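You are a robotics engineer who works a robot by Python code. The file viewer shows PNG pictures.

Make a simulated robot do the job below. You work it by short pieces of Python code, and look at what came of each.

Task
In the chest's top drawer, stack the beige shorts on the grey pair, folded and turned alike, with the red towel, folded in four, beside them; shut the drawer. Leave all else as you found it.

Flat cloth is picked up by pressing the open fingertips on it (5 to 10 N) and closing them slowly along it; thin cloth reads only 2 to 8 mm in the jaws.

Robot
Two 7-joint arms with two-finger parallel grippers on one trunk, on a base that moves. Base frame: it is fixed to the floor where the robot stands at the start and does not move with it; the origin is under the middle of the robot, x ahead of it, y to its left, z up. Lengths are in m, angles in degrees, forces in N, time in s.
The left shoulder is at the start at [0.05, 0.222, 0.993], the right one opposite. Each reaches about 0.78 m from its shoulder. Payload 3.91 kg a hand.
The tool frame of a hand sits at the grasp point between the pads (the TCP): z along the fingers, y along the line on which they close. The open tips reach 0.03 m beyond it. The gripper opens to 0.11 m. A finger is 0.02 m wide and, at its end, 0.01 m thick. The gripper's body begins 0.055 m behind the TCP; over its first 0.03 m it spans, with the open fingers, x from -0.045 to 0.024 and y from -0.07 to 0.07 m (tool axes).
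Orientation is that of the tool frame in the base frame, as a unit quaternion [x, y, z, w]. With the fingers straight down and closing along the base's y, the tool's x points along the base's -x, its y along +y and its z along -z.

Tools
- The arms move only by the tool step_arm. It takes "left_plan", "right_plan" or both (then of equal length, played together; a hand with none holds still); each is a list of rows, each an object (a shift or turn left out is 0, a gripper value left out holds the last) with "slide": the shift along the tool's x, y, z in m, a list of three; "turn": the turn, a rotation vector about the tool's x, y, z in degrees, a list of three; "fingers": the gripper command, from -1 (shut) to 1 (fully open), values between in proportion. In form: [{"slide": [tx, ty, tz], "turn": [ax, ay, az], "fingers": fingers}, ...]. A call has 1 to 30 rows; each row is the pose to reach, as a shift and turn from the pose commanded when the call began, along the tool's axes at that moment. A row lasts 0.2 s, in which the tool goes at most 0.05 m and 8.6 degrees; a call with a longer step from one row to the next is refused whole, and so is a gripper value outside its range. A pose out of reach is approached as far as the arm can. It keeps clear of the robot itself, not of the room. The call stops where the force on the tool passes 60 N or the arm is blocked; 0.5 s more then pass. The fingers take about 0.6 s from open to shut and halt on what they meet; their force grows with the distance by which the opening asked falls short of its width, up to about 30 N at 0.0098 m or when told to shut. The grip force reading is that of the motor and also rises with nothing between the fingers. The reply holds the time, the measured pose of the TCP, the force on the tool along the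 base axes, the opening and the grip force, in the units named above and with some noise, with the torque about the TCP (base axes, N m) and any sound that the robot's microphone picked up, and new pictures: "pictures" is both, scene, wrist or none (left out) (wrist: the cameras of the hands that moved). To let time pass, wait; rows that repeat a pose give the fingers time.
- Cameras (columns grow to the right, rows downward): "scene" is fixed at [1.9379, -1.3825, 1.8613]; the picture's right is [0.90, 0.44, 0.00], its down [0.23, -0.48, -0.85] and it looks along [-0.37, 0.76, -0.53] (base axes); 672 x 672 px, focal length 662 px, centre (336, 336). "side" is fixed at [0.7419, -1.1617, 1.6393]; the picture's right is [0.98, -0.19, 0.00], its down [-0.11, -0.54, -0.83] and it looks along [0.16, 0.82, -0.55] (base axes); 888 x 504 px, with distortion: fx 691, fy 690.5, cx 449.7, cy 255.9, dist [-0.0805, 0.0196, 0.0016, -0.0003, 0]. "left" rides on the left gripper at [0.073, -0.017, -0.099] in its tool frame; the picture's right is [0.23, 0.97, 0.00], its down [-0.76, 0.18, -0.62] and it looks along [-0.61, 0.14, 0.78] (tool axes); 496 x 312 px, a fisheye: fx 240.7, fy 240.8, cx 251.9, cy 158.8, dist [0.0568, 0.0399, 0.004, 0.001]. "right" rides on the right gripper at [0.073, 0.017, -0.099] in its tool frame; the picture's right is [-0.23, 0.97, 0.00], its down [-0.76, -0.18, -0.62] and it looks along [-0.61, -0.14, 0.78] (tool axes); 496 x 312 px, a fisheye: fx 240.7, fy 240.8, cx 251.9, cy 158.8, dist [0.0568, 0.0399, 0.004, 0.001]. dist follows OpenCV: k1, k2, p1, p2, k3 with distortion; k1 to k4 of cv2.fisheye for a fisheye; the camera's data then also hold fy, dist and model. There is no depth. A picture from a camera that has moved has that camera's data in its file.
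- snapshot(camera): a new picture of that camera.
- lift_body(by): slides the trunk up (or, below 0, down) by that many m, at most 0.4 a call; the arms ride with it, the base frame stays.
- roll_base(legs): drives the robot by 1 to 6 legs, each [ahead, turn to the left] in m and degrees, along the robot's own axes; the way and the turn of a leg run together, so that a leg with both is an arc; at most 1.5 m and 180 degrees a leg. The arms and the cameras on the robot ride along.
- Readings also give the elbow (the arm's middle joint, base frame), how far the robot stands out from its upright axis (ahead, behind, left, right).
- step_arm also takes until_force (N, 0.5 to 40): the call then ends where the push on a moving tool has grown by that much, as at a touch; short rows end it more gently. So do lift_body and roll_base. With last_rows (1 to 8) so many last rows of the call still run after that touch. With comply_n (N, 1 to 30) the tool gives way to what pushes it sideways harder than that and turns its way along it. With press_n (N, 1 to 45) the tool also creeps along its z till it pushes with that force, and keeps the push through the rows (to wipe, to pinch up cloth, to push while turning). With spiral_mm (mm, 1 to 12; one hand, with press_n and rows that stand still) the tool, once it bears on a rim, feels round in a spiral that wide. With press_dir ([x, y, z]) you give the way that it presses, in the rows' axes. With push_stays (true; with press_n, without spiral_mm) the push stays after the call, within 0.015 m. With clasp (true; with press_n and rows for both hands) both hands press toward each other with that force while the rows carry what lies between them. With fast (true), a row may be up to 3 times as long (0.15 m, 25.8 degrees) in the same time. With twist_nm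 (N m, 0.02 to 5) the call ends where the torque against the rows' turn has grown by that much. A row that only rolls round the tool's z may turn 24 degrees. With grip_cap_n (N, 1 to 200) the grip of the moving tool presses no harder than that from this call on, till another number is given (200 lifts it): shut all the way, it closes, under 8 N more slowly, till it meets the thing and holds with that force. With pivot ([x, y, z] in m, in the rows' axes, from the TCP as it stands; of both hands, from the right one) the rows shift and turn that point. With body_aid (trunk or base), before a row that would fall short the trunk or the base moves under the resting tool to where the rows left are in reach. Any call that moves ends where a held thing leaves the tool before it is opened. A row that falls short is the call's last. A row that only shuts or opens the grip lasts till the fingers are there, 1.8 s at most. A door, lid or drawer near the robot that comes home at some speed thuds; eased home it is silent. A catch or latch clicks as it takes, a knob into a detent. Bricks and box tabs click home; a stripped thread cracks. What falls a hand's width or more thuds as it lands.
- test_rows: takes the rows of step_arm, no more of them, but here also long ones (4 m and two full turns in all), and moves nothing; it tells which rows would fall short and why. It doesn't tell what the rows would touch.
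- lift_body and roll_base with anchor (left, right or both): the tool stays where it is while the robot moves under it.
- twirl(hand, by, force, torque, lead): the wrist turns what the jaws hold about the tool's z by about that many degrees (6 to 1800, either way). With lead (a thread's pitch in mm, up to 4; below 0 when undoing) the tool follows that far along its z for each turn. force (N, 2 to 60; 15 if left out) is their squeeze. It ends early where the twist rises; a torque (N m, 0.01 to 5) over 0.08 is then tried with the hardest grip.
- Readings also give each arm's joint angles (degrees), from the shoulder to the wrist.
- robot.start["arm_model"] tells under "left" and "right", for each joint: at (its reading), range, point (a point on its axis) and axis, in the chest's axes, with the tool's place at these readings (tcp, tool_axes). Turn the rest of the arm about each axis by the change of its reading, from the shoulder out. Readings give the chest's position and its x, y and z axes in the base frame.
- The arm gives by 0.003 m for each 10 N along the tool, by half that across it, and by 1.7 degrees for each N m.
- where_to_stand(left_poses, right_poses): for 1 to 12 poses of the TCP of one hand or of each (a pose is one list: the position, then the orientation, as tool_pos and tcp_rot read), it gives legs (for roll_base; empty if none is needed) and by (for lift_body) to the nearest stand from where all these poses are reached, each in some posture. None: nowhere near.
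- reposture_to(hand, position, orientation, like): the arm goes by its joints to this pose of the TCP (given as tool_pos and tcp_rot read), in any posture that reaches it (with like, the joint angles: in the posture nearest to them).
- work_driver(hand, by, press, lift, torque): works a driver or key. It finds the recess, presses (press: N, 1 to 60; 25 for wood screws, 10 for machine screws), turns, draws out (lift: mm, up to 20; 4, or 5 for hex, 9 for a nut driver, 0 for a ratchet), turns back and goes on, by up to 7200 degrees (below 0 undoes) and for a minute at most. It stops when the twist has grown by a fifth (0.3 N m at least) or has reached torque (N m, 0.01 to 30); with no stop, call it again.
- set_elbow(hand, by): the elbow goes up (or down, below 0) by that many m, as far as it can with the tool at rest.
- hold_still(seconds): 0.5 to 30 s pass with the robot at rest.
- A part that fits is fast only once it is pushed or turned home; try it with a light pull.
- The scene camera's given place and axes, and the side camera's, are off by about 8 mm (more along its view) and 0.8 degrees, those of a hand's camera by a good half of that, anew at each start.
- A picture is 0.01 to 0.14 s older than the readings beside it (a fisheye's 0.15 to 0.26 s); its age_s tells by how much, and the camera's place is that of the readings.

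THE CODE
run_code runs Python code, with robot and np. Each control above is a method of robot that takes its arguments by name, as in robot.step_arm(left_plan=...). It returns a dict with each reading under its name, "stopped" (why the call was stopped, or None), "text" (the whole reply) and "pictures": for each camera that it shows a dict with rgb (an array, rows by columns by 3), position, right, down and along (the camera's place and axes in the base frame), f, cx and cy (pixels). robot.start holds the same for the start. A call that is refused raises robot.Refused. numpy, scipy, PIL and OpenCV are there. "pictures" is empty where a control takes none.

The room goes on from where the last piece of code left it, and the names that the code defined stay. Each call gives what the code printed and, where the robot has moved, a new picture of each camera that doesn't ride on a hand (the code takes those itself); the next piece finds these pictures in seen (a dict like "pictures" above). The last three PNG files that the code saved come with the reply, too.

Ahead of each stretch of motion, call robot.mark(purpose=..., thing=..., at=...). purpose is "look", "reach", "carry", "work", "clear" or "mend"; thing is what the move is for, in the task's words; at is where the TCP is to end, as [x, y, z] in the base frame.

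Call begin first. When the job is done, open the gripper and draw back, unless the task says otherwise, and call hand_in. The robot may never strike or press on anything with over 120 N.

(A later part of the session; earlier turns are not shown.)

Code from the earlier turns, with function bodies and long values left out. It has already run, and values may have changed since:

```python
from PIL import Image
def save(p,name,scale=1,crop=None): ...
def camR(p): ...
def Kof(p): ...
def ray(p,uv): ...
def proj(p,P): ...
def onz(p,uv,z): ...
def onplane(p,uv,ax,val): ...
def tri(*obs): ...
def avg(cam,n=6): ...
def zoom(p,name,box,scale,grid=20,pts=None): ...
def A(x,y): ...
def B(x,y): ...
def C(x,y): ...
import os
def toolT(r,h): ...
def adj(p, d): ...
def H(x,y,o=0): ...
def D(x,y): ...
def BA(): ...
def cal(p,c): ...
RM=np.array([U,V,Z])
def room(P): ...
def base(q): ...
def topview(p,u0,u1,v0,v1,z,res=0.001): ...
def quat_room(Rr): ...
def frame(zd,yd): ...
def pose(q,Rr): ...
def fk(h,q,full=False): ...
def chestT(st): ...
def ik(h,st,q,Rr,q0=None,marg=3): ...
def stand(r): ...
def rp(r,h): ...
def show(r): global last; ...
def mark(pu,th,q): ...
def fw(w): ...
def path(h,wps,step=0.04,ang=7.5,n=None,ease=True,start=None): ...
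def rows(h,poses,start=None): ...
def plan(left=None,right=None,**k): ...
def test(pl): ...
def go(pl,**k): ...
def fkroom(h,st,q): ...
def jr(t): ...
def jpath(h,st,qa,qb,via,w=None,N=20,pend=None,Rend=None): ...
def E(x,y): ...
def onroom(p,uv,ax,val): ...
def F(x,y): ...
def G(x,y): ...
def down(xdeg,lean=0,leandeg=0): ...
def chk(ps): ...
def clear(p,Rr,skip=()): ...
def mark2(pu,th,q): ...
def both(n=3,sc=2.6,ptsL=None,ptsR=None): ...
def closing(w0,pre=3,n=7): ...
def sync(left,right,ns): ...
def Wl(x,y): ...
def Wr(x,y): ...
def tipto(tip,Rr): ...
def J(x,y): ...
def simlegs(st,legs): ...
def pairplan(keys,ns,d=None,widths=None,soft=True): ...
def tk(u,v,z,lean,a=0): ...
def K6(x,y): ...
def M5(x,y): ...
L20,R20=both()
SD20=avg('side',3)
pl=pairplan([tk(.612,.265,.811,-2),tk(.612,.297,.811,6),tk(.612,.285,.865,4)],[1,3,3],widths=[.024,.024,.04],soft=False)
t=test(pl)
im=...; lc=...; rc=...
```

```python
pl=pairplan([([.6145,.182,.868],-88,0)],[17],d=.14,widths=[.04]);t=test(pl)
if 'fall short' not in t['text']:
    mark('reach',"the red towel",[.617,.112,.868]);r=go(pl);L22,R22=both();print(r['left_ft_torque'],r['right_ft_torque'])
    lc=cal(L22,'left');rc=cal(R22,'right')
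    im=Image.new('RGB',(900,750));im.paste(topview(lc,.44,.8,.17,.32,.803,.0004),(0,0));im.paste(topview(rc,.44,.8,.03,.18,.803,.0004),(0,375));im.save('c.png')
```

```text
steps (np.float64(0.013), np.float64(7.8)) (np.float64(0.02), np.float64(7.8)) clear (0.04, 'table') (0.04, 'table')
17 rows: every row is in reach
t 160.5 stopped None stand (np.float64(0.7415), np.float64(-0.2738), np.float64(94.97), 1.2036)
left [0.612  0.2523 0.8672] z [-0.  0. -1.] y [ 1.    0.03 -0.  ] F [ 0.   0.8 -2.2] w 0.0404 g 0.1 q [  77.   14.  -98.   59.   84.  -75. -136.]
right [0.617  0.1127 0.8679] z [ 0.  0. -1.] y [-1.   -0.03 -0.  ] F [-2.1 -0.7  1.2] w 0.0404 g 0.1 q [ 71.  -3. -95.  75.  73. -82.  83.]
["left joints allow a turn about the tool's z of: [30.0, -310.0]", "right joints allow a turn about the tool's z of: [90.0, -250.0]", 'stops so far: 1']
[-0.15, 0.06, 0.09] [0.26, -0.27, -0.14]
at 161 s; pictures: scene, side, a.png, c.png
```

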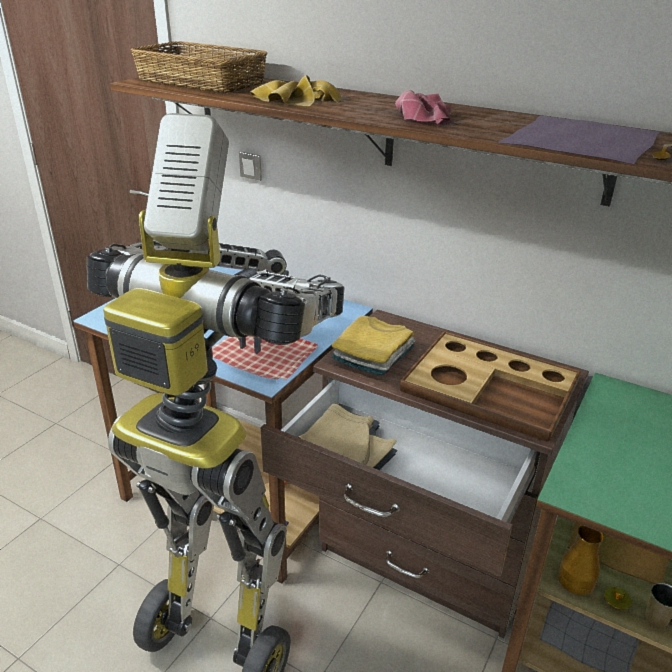

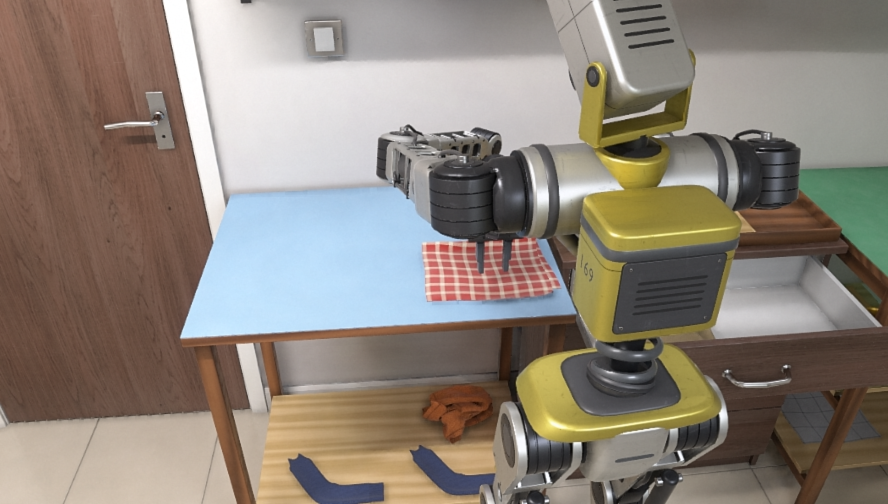

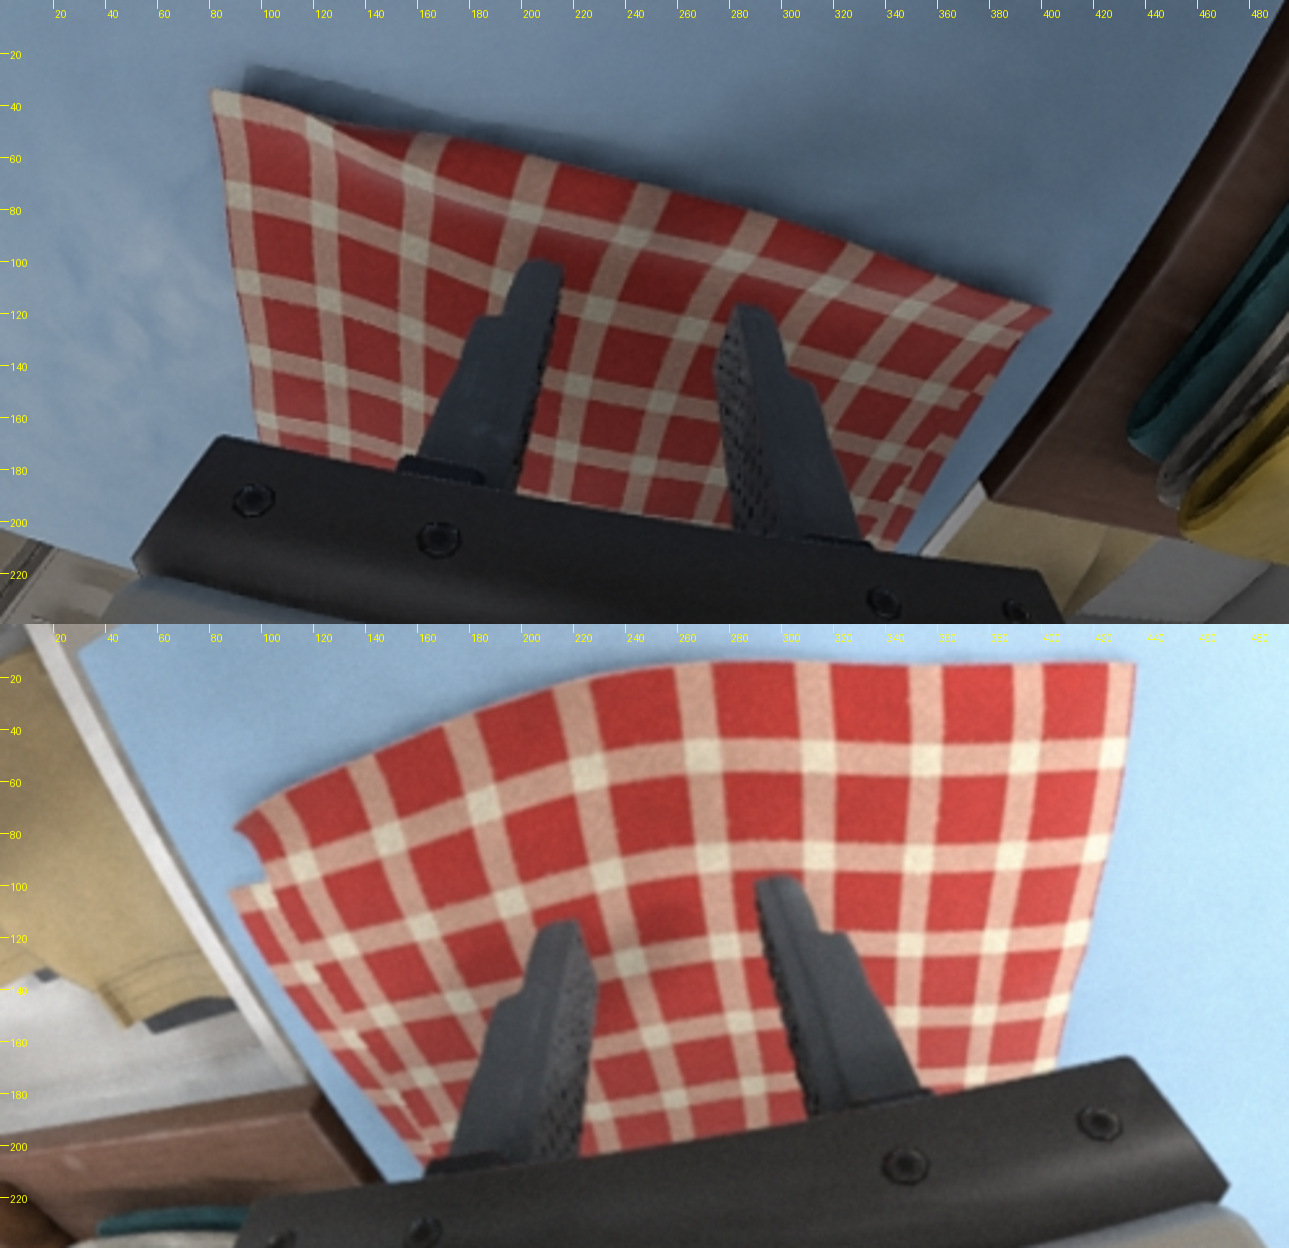

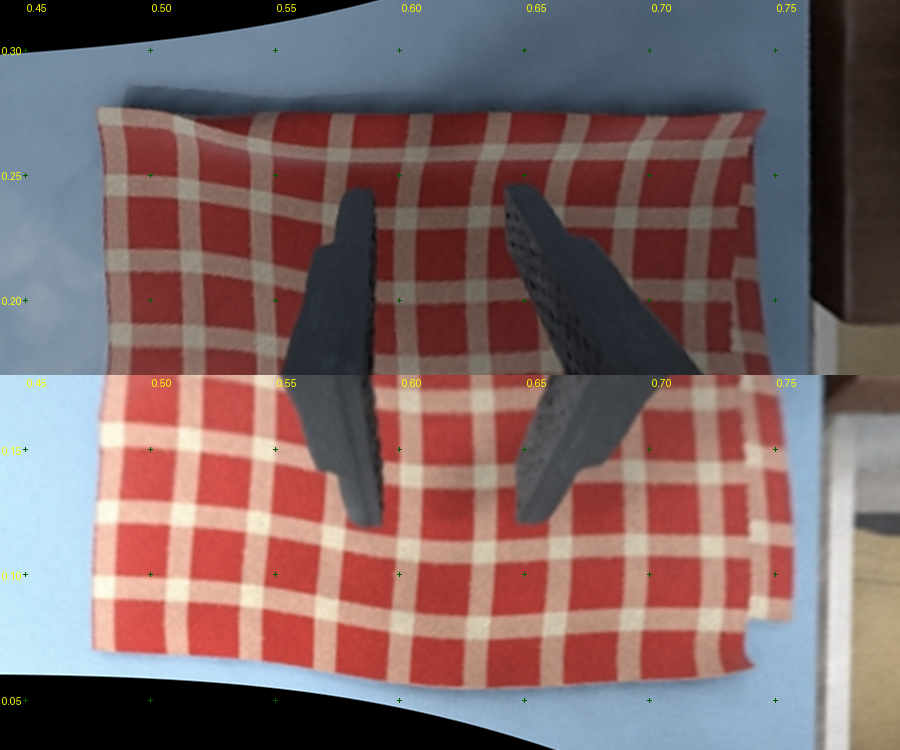

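```python
mark('reach',"the red towel",[.617,.112,.832])
r0=go(plan(left=[([.612,.251,.838],down(92))],right=[([.617,.112,.838],down(-88))],step=.015))
mark('work',"the red towel",[.617,.112,.832])
r=go({'left_plan':[{'slide':[0,0,0]}]*5,'right_plan':[{'slide':[0,0,0]}]*5},press_n=10)
for h in('left','right'):
    print(h,RM@(np.array(r[h+'_ft_torque'])-r0[h+'_ft_torque']),RM@(np.array(r[h+'_ft_force'])-r0[h+'_ft_force']),np.degrees(rp(r,h)[1][:2,2]).round(2))
```

```text
t 161.6 stopped None stand (np.float64(0.7415), np.float64(-0.2738), np.float64(94.97), 1.2036)
left [0.6125 0.2512 0.8381] z [-0.  0. -1.] y [ 1.    0.03 -0.  ] F [ 1.2  0.2 -1.4] w 0.0404 g 0.0 q [  75.   12. -100.   56.   84.  -71. -137.]
right [0.6168 0.1121 0.838 ] z [ 0.  0. -1.] y [-1.   -0.03 -0.  ] F [-1.7  0.8  1.8] w 0.0404 g 0.1 q [ 68.  -4. -97.  71.  70. -79.  81.]
["left joints allow a turn about the tool's z of: [30.0, -310.0]", "right joints allow a turn about the tool's z of: [120.0, -250.0]", 'stops so far: 1']
t 162.8 stopped None stand (np.float64(0.7415), np.float64(-0.2738), np.float64(94.97), 1.2037)
left [0.6119 0.2513 0.832 ] z [-0.    0.01 -1.  ] y [ 1.    0.04 -0.  ] F [-1.6 -0.1  9.2] w 0.0404 g 0.0 q [  74.   11. -100.   54.   84.  -70. -138.]
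right [0.6163 0.1118 0.8324] z [ 0.  0. -1.] y [-1.   -0.04 -0.  ] F [ 0.4  0.7 10.2] w 0.0404 g 0.1 q [ 67.  -4. -97.  70.  70. -78.  81.]
["left joints allow a turn about the tool's z of: [30.0, -310.0]", "right joints allow a turn about the tool's z of: [120.0, -250.0]", 'stops so far: 1']
left [ 0.02866438 -0.28857989  0.09      ] [-2.7862886  -0.27675949 10.6       ] [-0.02  0.32]
right [-0.2199111  -0.01179436 -0.01      ] [ 2.11936926 -0.0909613   8.4       ] [0.08 0.09]
at 163 s; pictures: scene, side
```

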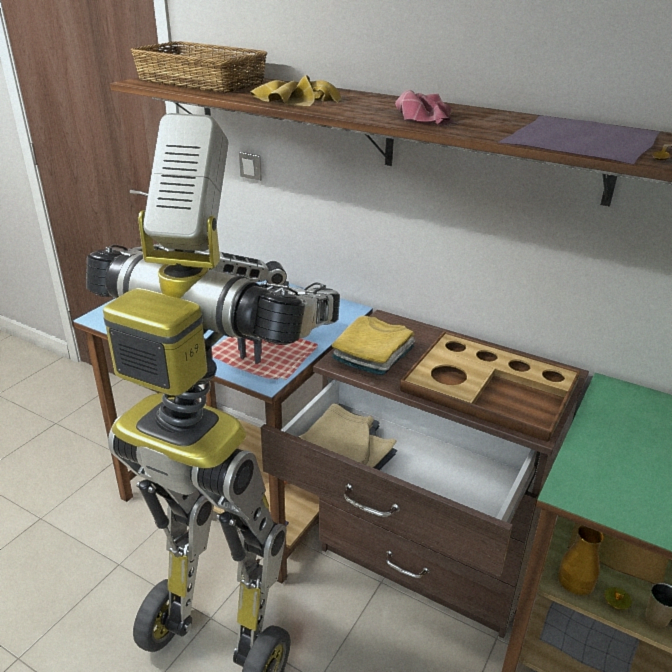

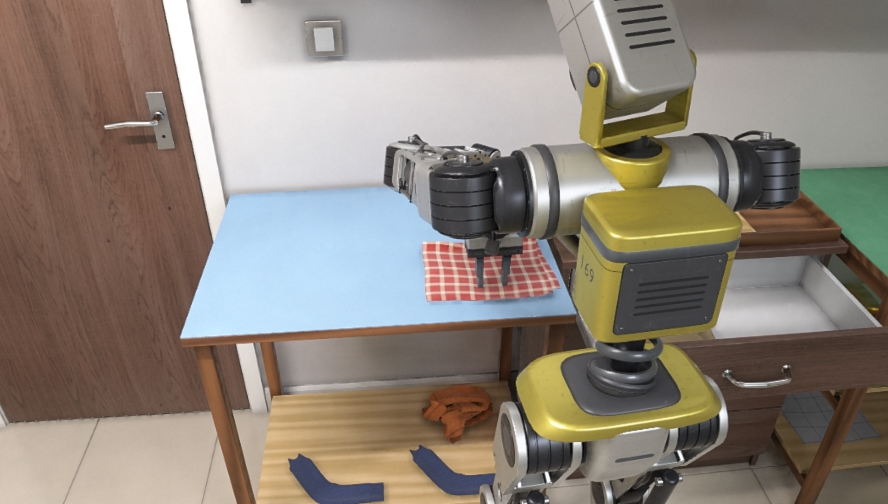

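```python
cl=[{'slide':[0,0,0],'fingers':fw(w)} for w in(.032,.024,.015,0)]
r=go({'left_plan':cl,'right_plan':cl},press_n=10)
L23,R23=both()
lc=cal(L23,'left');rc=cal(R23,'right')
im=Image.new('RGB',(900,750));im.paste(topview(lc,.44,.8,.17,.32,.803,.0004),(0,0));im.paste(topview(rc,.44,.8,.03,.18,.803,.0004),(0,375));im.save('c.png')
SD23=avg('side',4);topview(cal(SD23,'side'),.44,.8,0,.35,.802,.0004).save('b.png')
```

```text
t 169.4 stopped None stand (np.float64(0.7415), np.float64(-0.2738), np.float64(94.97), 1.2036)
left [0.6121 0.2516 0.8319] z [-0.  0. -1.] y [ 1.    0.04 -0.  ] F [ 0.2 -0.8  9.9] w 0.0021 g 30.2 q [  74.   11.  -99.   54.   84.  -71. -137.]
right [0.6161 0.112  0.8326] z [-0.    0.01 -1.  ] y [-1.   -0.03  0.  ] F [-0.   1.1 10. ] w 0.007 g 5.3 q [ 67.  -4. -97.  70.  70. -78.  81.]
["left joints allow a turn about the tool's z of: [30.0, -310.0]", "right joints allow a turn about the tool's z of: [120.0, -250.0]", 'stops so far: 1']
at 169 s; pictures: scene, side, a.png, c.png, b.png
```

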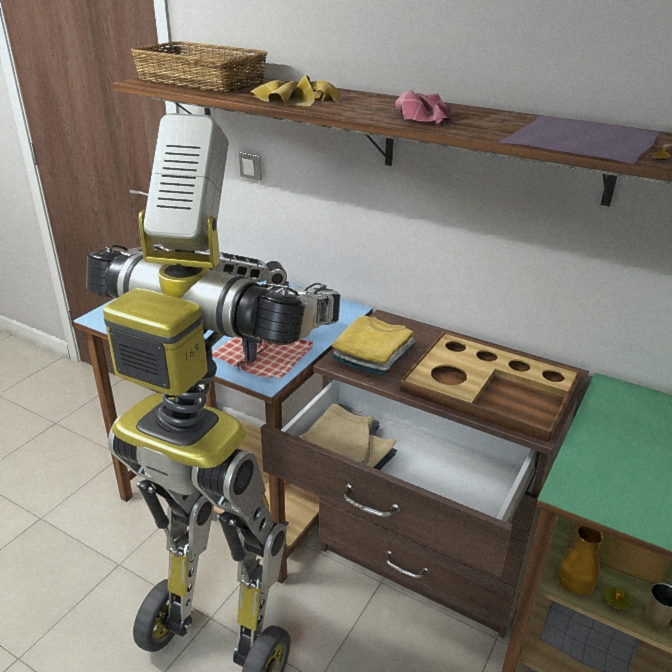

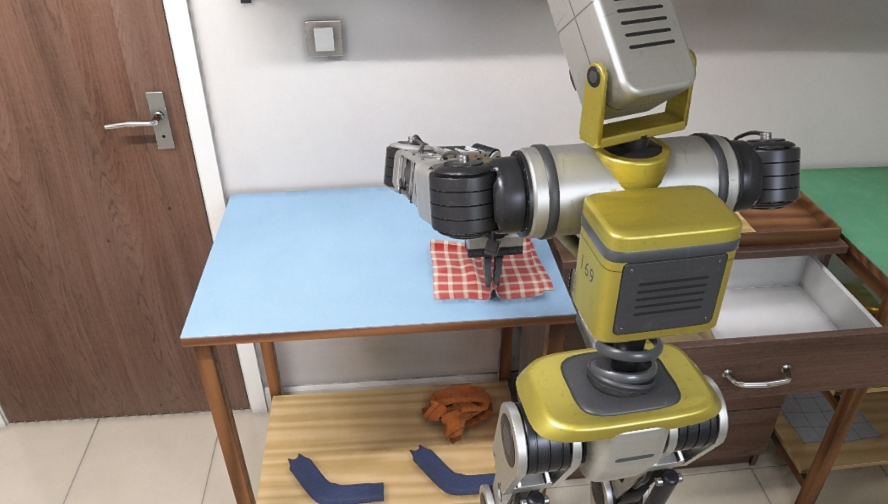

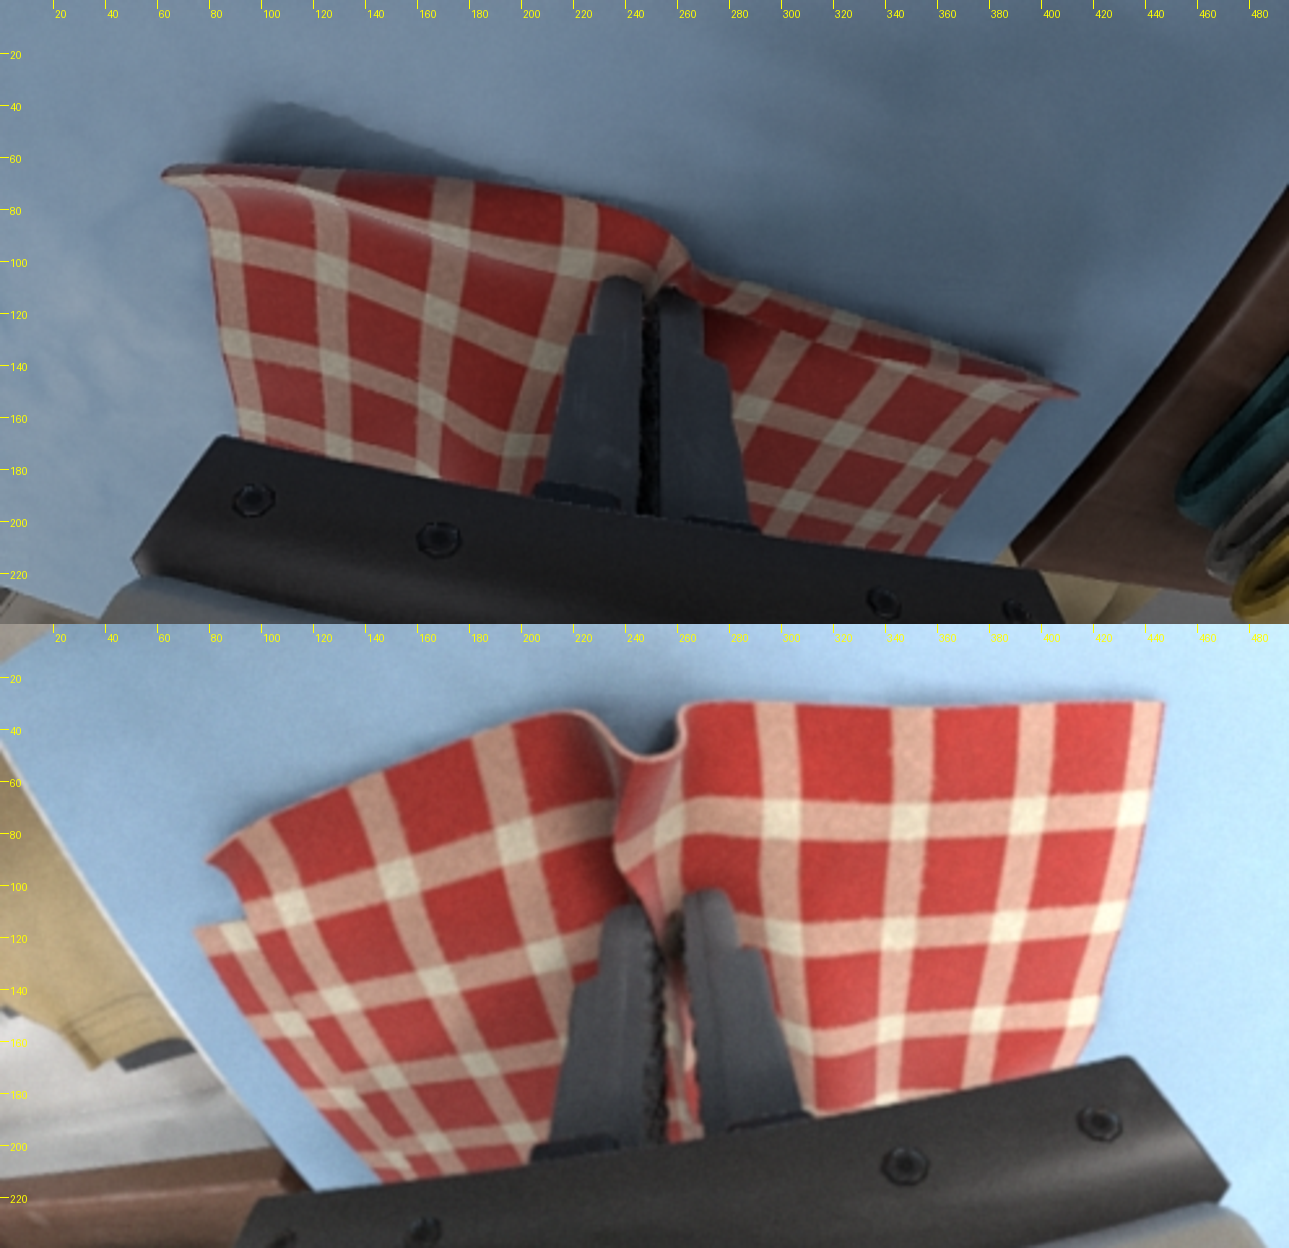

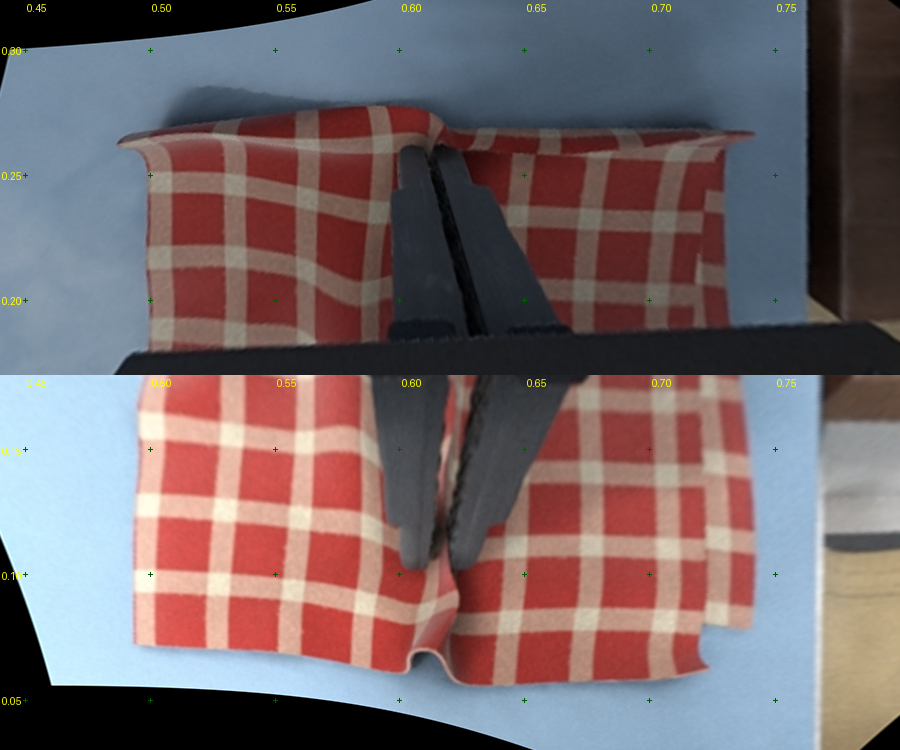

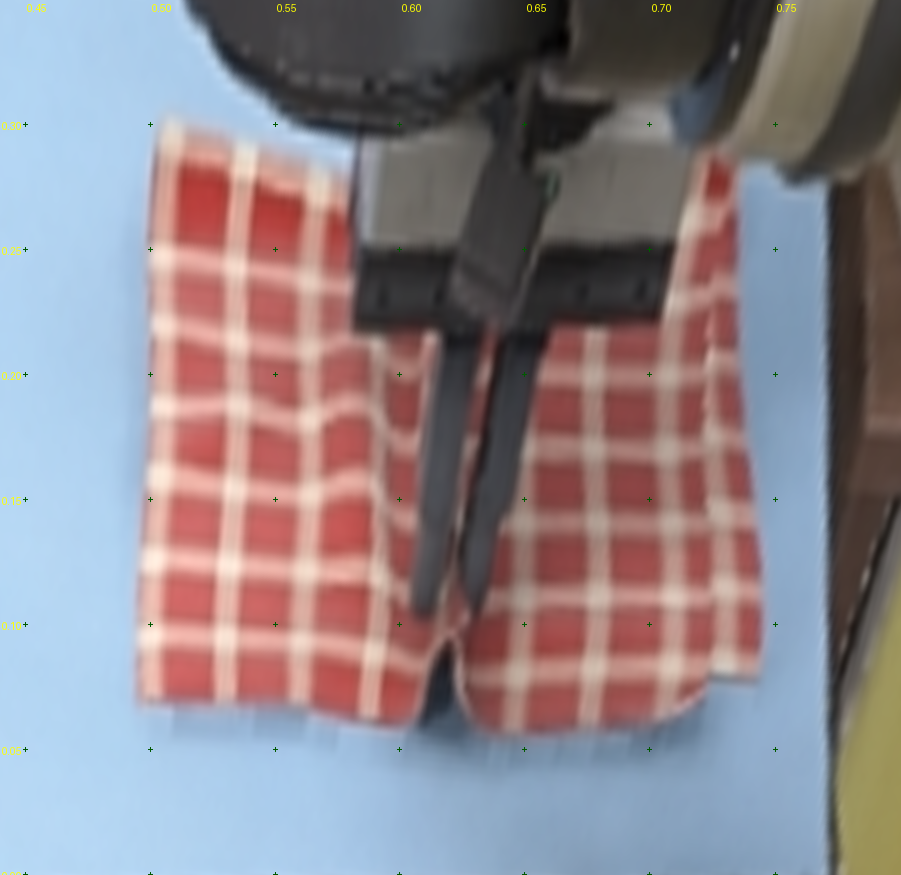

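```python
r=robot.hold_still(seconds=.5);show(r)
L24=avg('left',8);R24=avg('right',8)
zoom(L24,'t1.png',(200,65,310,205),7);zoom(R24,'t2.png',(200,65,310,205),7)
a=np.clip(np.asarray(Image.open('t1.png')).astype(float)*1.9,0,255).astype(np.uint8)
im=Image.new('RGB',(1540,980));im.paste(Image.fromarray(a),(0,0));im.paste(Image.open('t2.png'),(770,0));im.save('c.png');os.remove('t1.png');os.remove('t2.png')
```

```text
t 169.9 stopped None stand (np.float64(0.7415), np.float64(-0.2738), np.float64(94.97), 1.2036)
left [0.6121 0.2516 0.8319] z [-0.  0. -1.] y [ 1.    0.04 -0.  ] F [ 0.3 -0.8  9.9] w 0.0021 g 30.5 q [  74.   11.  -99.   54.   84.  -71. -137.]
right [0.6161 0.112  0.8326] z [-0.    0.01 -1.  ] y [-1.   -0.03  0.  ] F [0.1 1.1 9.7] w 0.007 g 5.5 q [ 67.  -4. -97.  70.  70. -78.  81.]
['stops so far: 1']
at 170 s; pictures: scene, side, c.png
```

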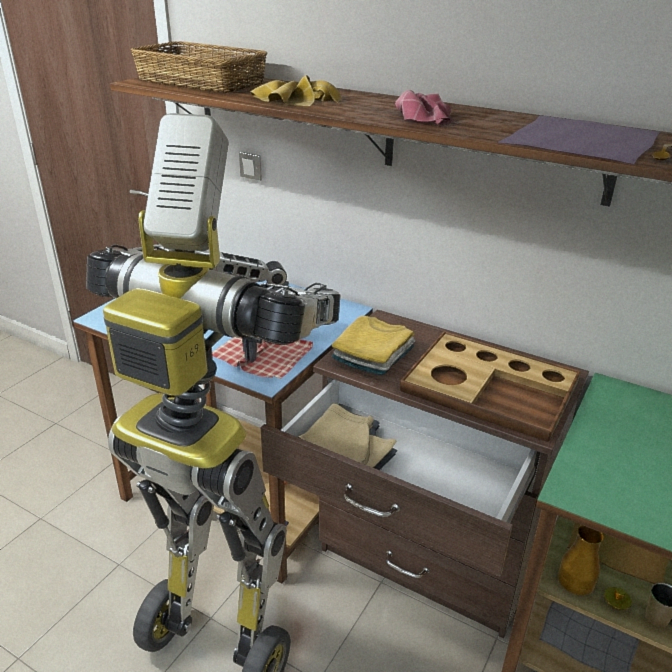

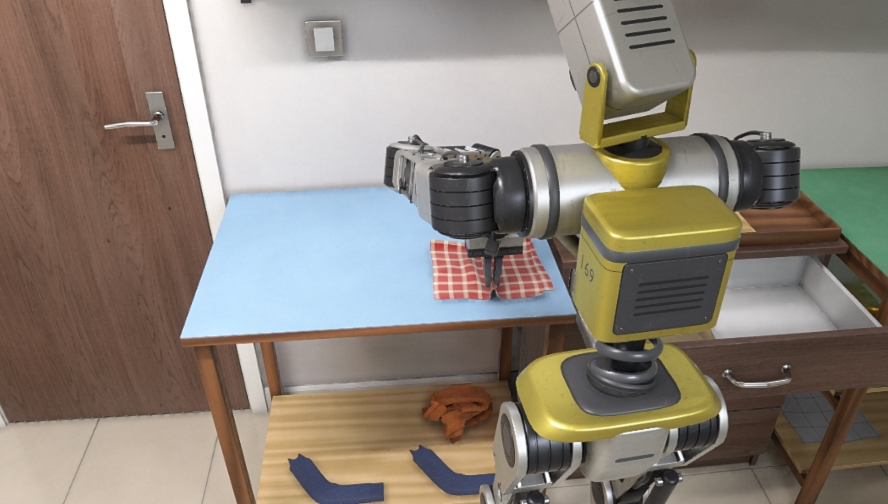

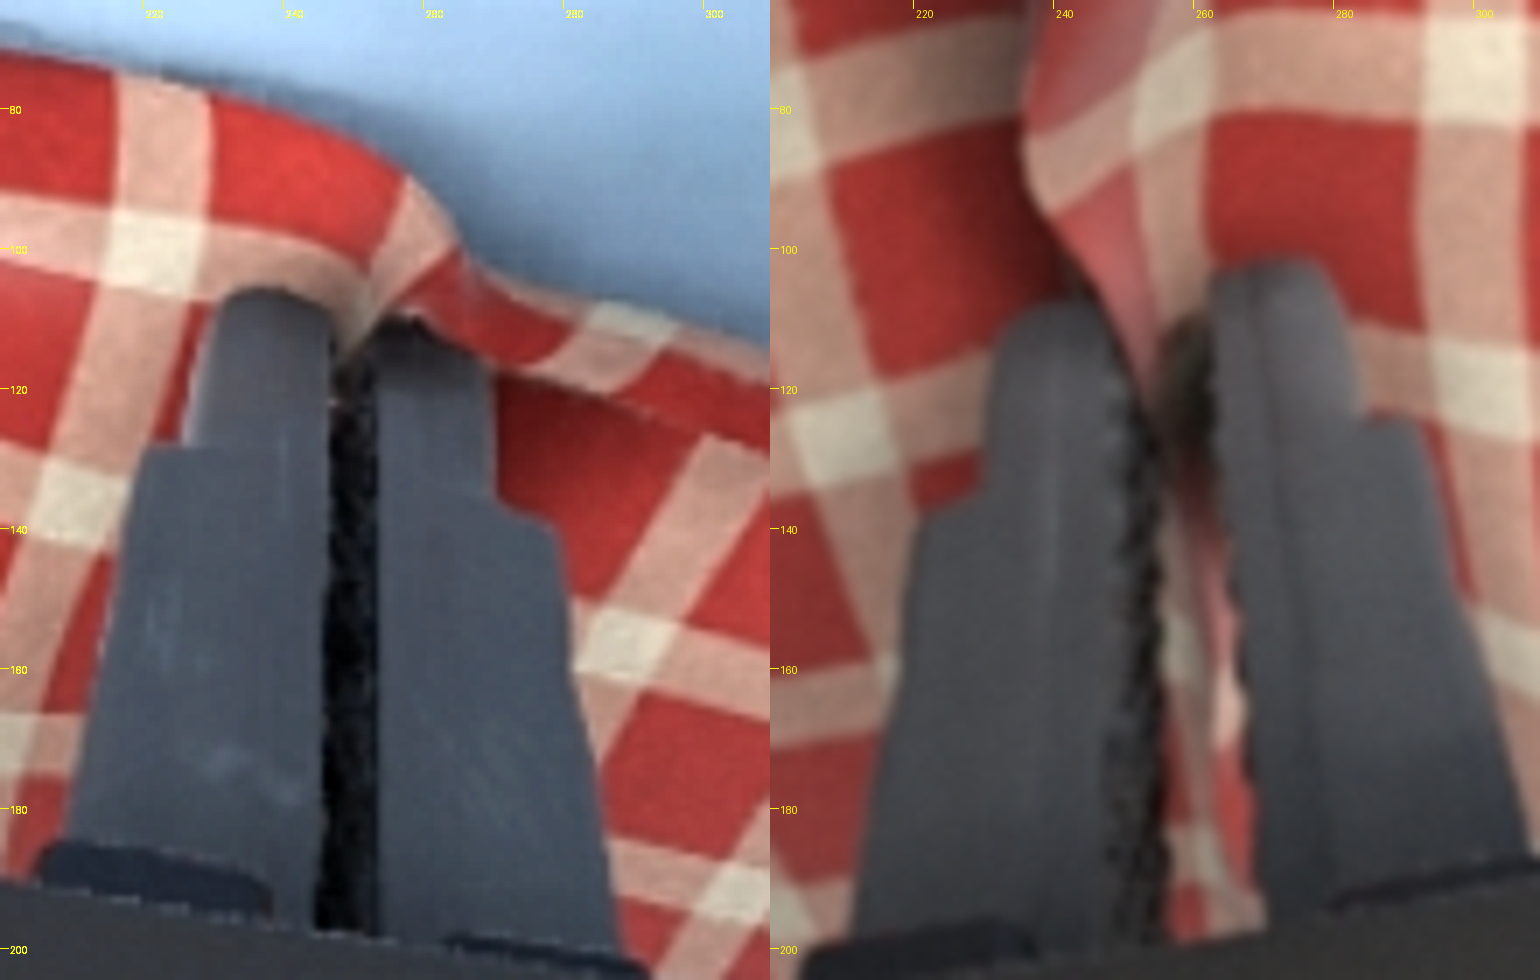

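```python
r=go({'right_plan':[{'slide':[0,0,0],'fingers':-1}]},press_n=6)
```

```text
t 170.4 stopped None stand (np.float64(0.7415), np.float64(-0.2738), np.float64(94.97), 1.2035)
left [0.6121 0.2516 0.8319] z [-0.  0. -1.] y [ 1.    0.04 -0.  ] F [ 0.2 -1.  10.6] w 0.0021 g 29.9 q [  74.   11.  -99.   54.   84.  -71. -137.]
right [0.6165 0.1121 0.8327] z [-0.    0.01 -1.  ] y [-1.   -0.03  0.  ] F [-1.5  1.   7.1] w 0.0067 g 4.7 q [ 67.  -4. -97.  70.  70. -78.  81.]
["right joints allow a turn about the tool's z of: [120.0, -250.0]", 'stops so far: 1']
at 170 s; pictures: scene, side
```

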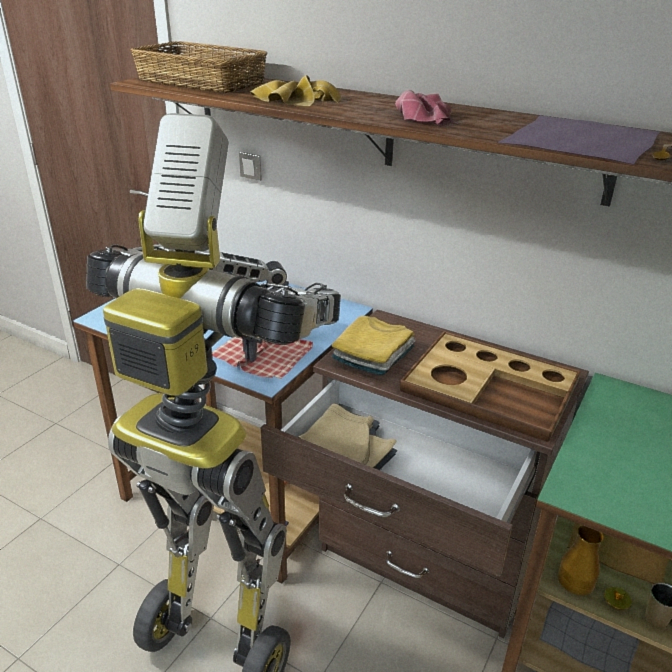

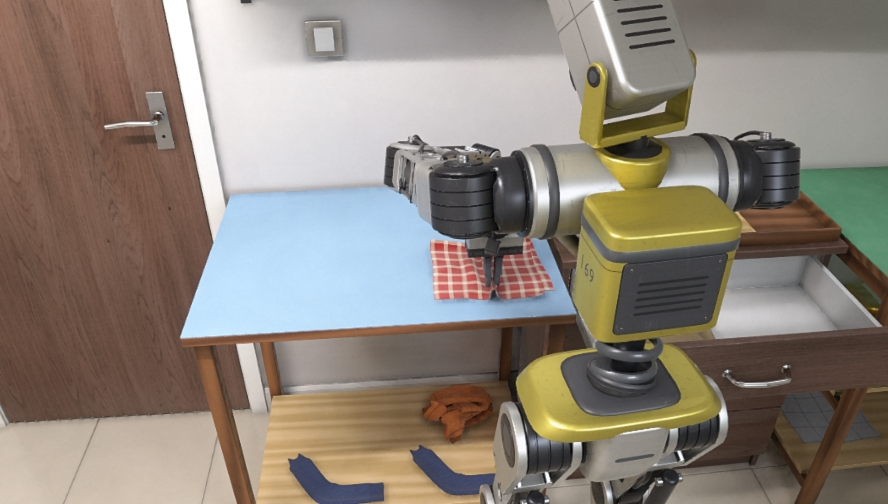

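```python
mark('mend',"the red towel",[.6165,.112,.8327])
r=go({'right_plan':[{'slide':[0,0,0],'fingers':fw(.013)},{'slide':[0,0,0],'fingers':-1}]},press_n=5)
L24,R24=both()
```

```text
t 175.7 stopped None stand (np.float64(0.7415), np.float64(-0.2738), np.float64(94.97), 1.2036)
left [0.6121 0.2517 0.8319] z [-0.  0. -1.] y [ 1.    0.04 -0.  ] F [ 0.2 -1.5 10.6] w 0.0021 g 30.3 q [  74.   11.  -99.   54.   84.  -71. -137.]
right [0.6167 0.1115 0.8333] z [-0.01  0.01 -1.  ] y [-1.   -0.03  0.01] F [-1.   2.3  4.7] w 0.005 g 4.2 q [ 67.  -4. -97.  71.  70. -78.  81.]
["right joints allow a turn about the tool's z of: [120.0, -250.0]", 'stops so far: 1']
at 176 s; pictures: scene, side, a.png
```

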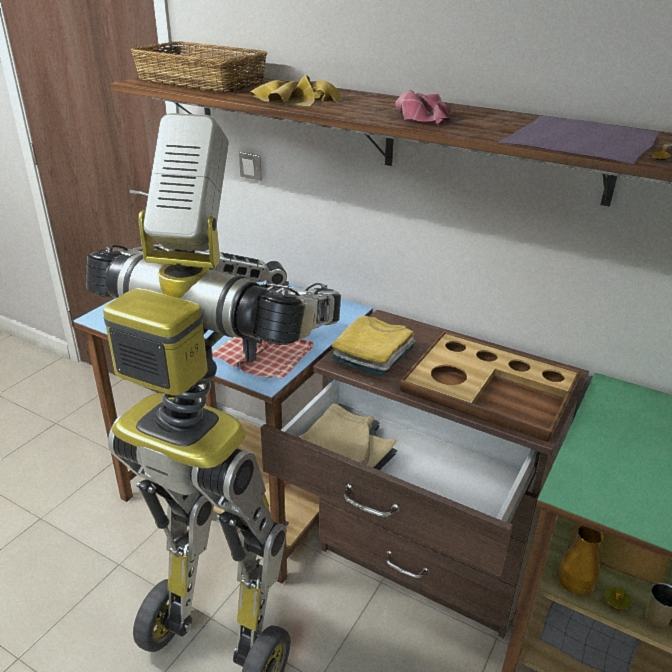

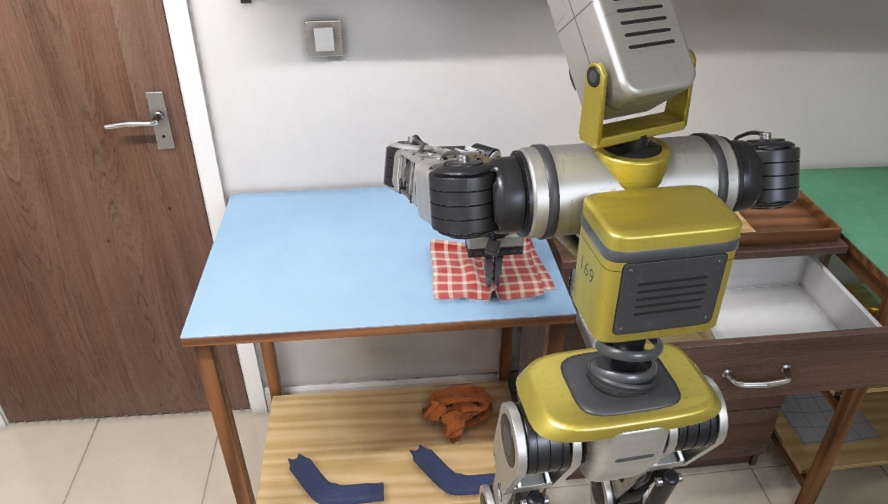

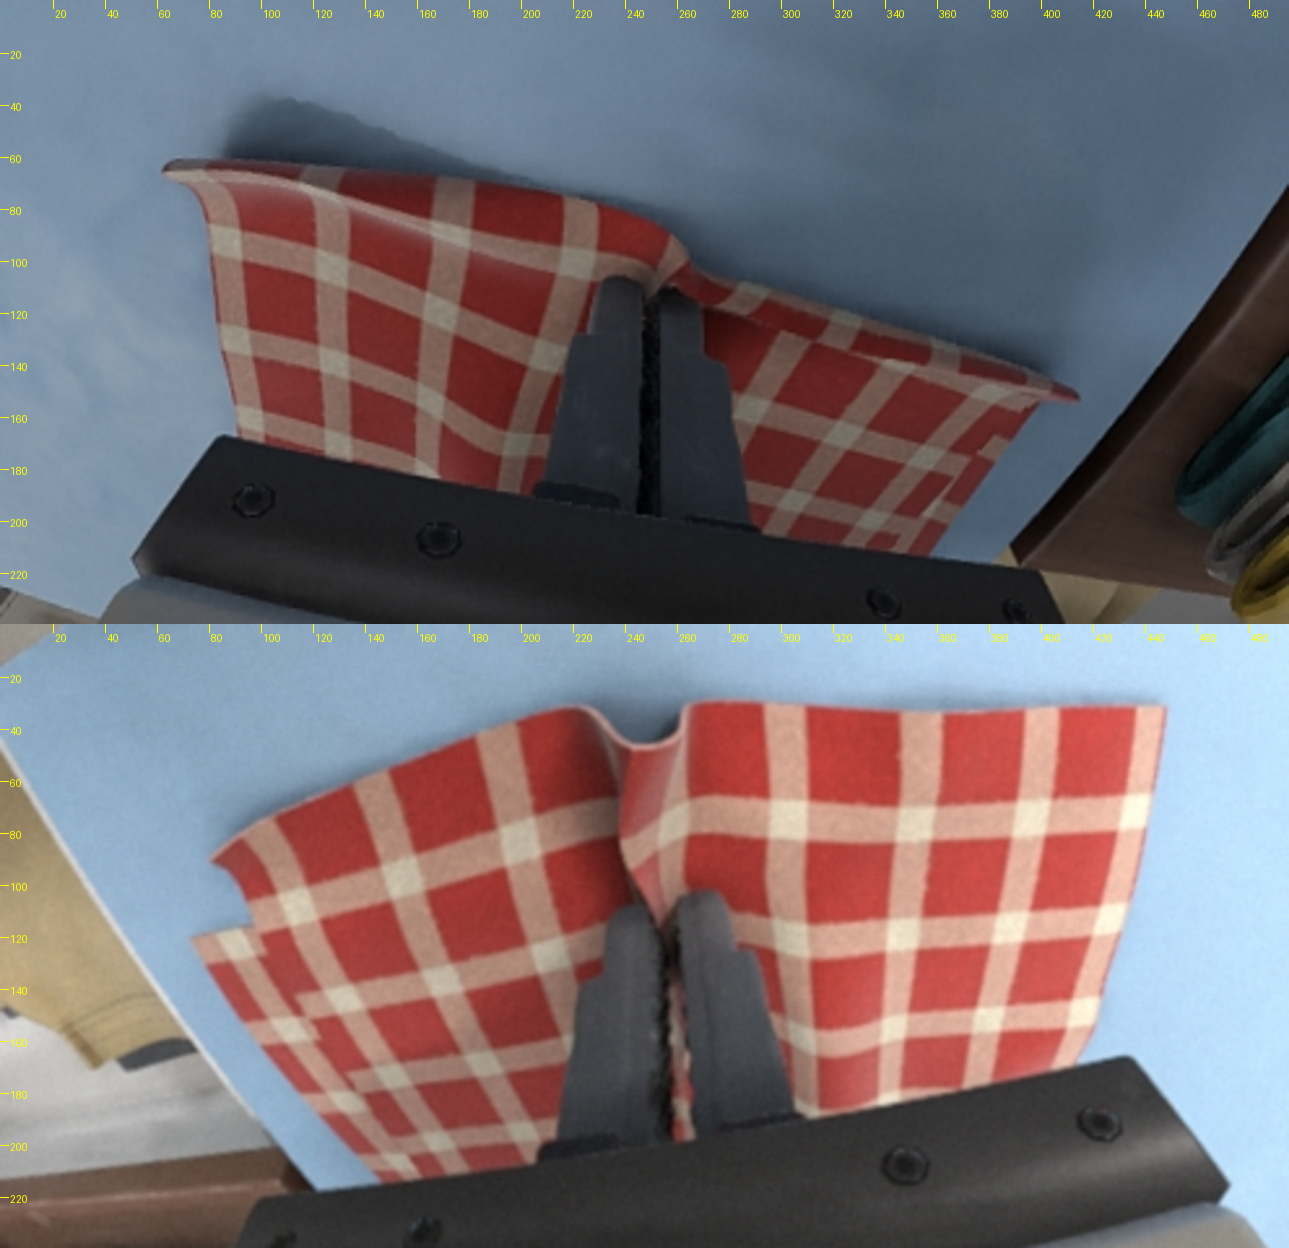

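```python
mark('carry',"the red towel",[.6165,.112,.835])
r=go({'left_plan':[{'slide':[0,0,-.002],'fingers':-1},{'slide':[0,0,-.0045],'fingers':-1}],'right_plan':[{'slide':[0,0,-.0015],'fingers':-1},{'slide':[0,0,-.003],'fingers':-1}]})
print(r['text'])
```

```text
t 176.7 stopped None stand (np.float64(0.7415), np.float64(-0.2738), np.float64(94.97), 1.2035)
left [0.6123 0.2515 0.8321] z [-0. -0. -1.] y [ 1.    0.04 -0.  ] F [ 0.4 -0.9  3.2] w 0.0021 g 29.7 q [  74.   11.  -99.   54.   84.  -71. -137.]
right [0.6163 0.1124 0.8355] z [ 0.  0. -1.] y [-1.   -0.03  0.  ] F [-0.9  0.9  4.3] w 0.0022 g 30.2 q [ 68.  -4. -96.  71.  70. -79.  81.]
["left joints allow a turn about the tool's z of: [30.0, -310.0]", "right joints allow a turn about the tool's z of: [120.0, -250.0]", 'stops so far: 1']
time: 176.7
left_tool_pos: [1.0611, 0.1121, 0.8321]
left_tcp_rot: [0.727, 0.686, -0.001, -0.001]
left_ft_force: [0.3, -0.9, 3.2]
left_ft_torque: [-0.01, 0.28, 0.01]
left_width: 0.0021
left_grasp_force: 29.7
left_joint angles: [73.9, 11.2, -99.3, 54.3, 83.8, -70.9, -137.0]
left_elbow: [0.879, -0.09, 1.118]
right_tool_pos: [1.0514, -0.0267, 0.8355]
right_tcp_rot: [-0.683, 0.731, 0.0, 0.0]
right_ft_force: [-0.8, 1.0, 4.3]
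right_ft_torque: [0.11, -0.04, -0.1]
right_width: 0.0022
right_grasp_force: 30.2
right_joint angles: [67.5, -4.1, -96.2, 70.6, 70.1, -78.7, 80.9]
right_elbow: [1.321, -0.107, 1.089]
left joints allow a turn about the tool's z of: [30.0, -310.0]
right joints allow a turn about the tool's z of: [120.0, -250.0]
trunk travel left (down, up): [-0.445, 0.037]
robot x, y, heading: [1.1378, -0.4234, 89.3]
stands out: [0.64, 0.29, 0.33, 0.29]
chest position: [1.1354, -0.4272, 1.2035]
chest axes: [[0.0148, 0.9999, 0.0004], [-0.9999, 0.0148, 0.0], [0.0, -0.0004, 1.0]]
stops so far: 1
at 177 s; pictures: scene, side
```

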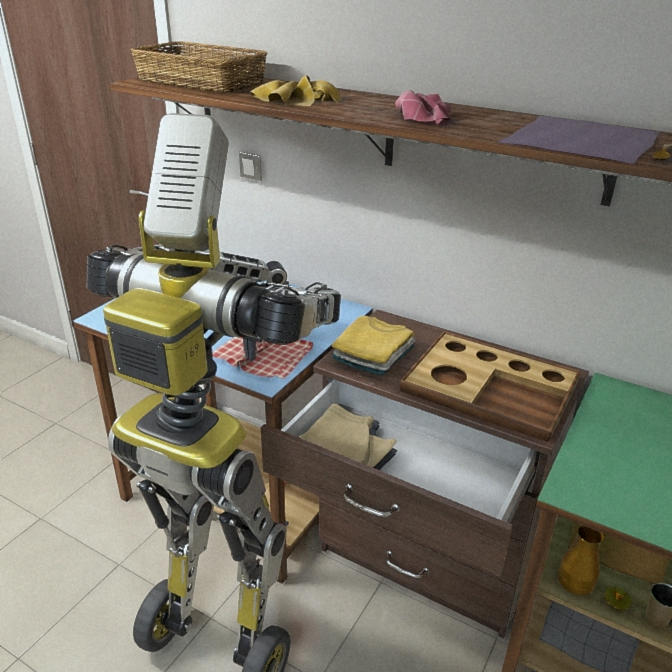

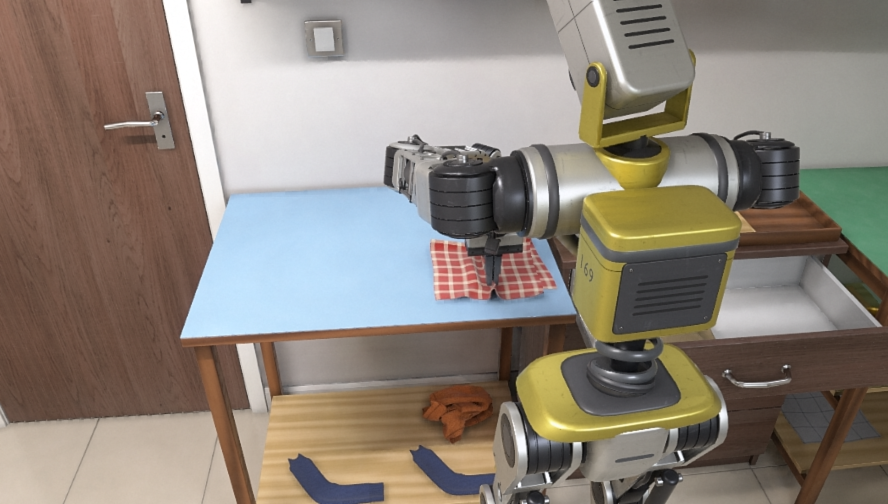

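```python
L25,R25=both()
lc=cal(L25,'left');rc=cal(R25,'right')
im=Image.new('RGB',(900,750));im.paste(topview(lc,.44,.8,.17,.32,.803,.0004),(0,0));im.paste(topview(rc,.44,.8,.03,.18,.803,.0004),(0,375));im.save('c.png')
SD25=avg('side',8);zoom(SD25,'b.png',(420,230,570,310),9,grid=10)
```

```text
at 177 s; pictures: a.png, c.png, b.png
```

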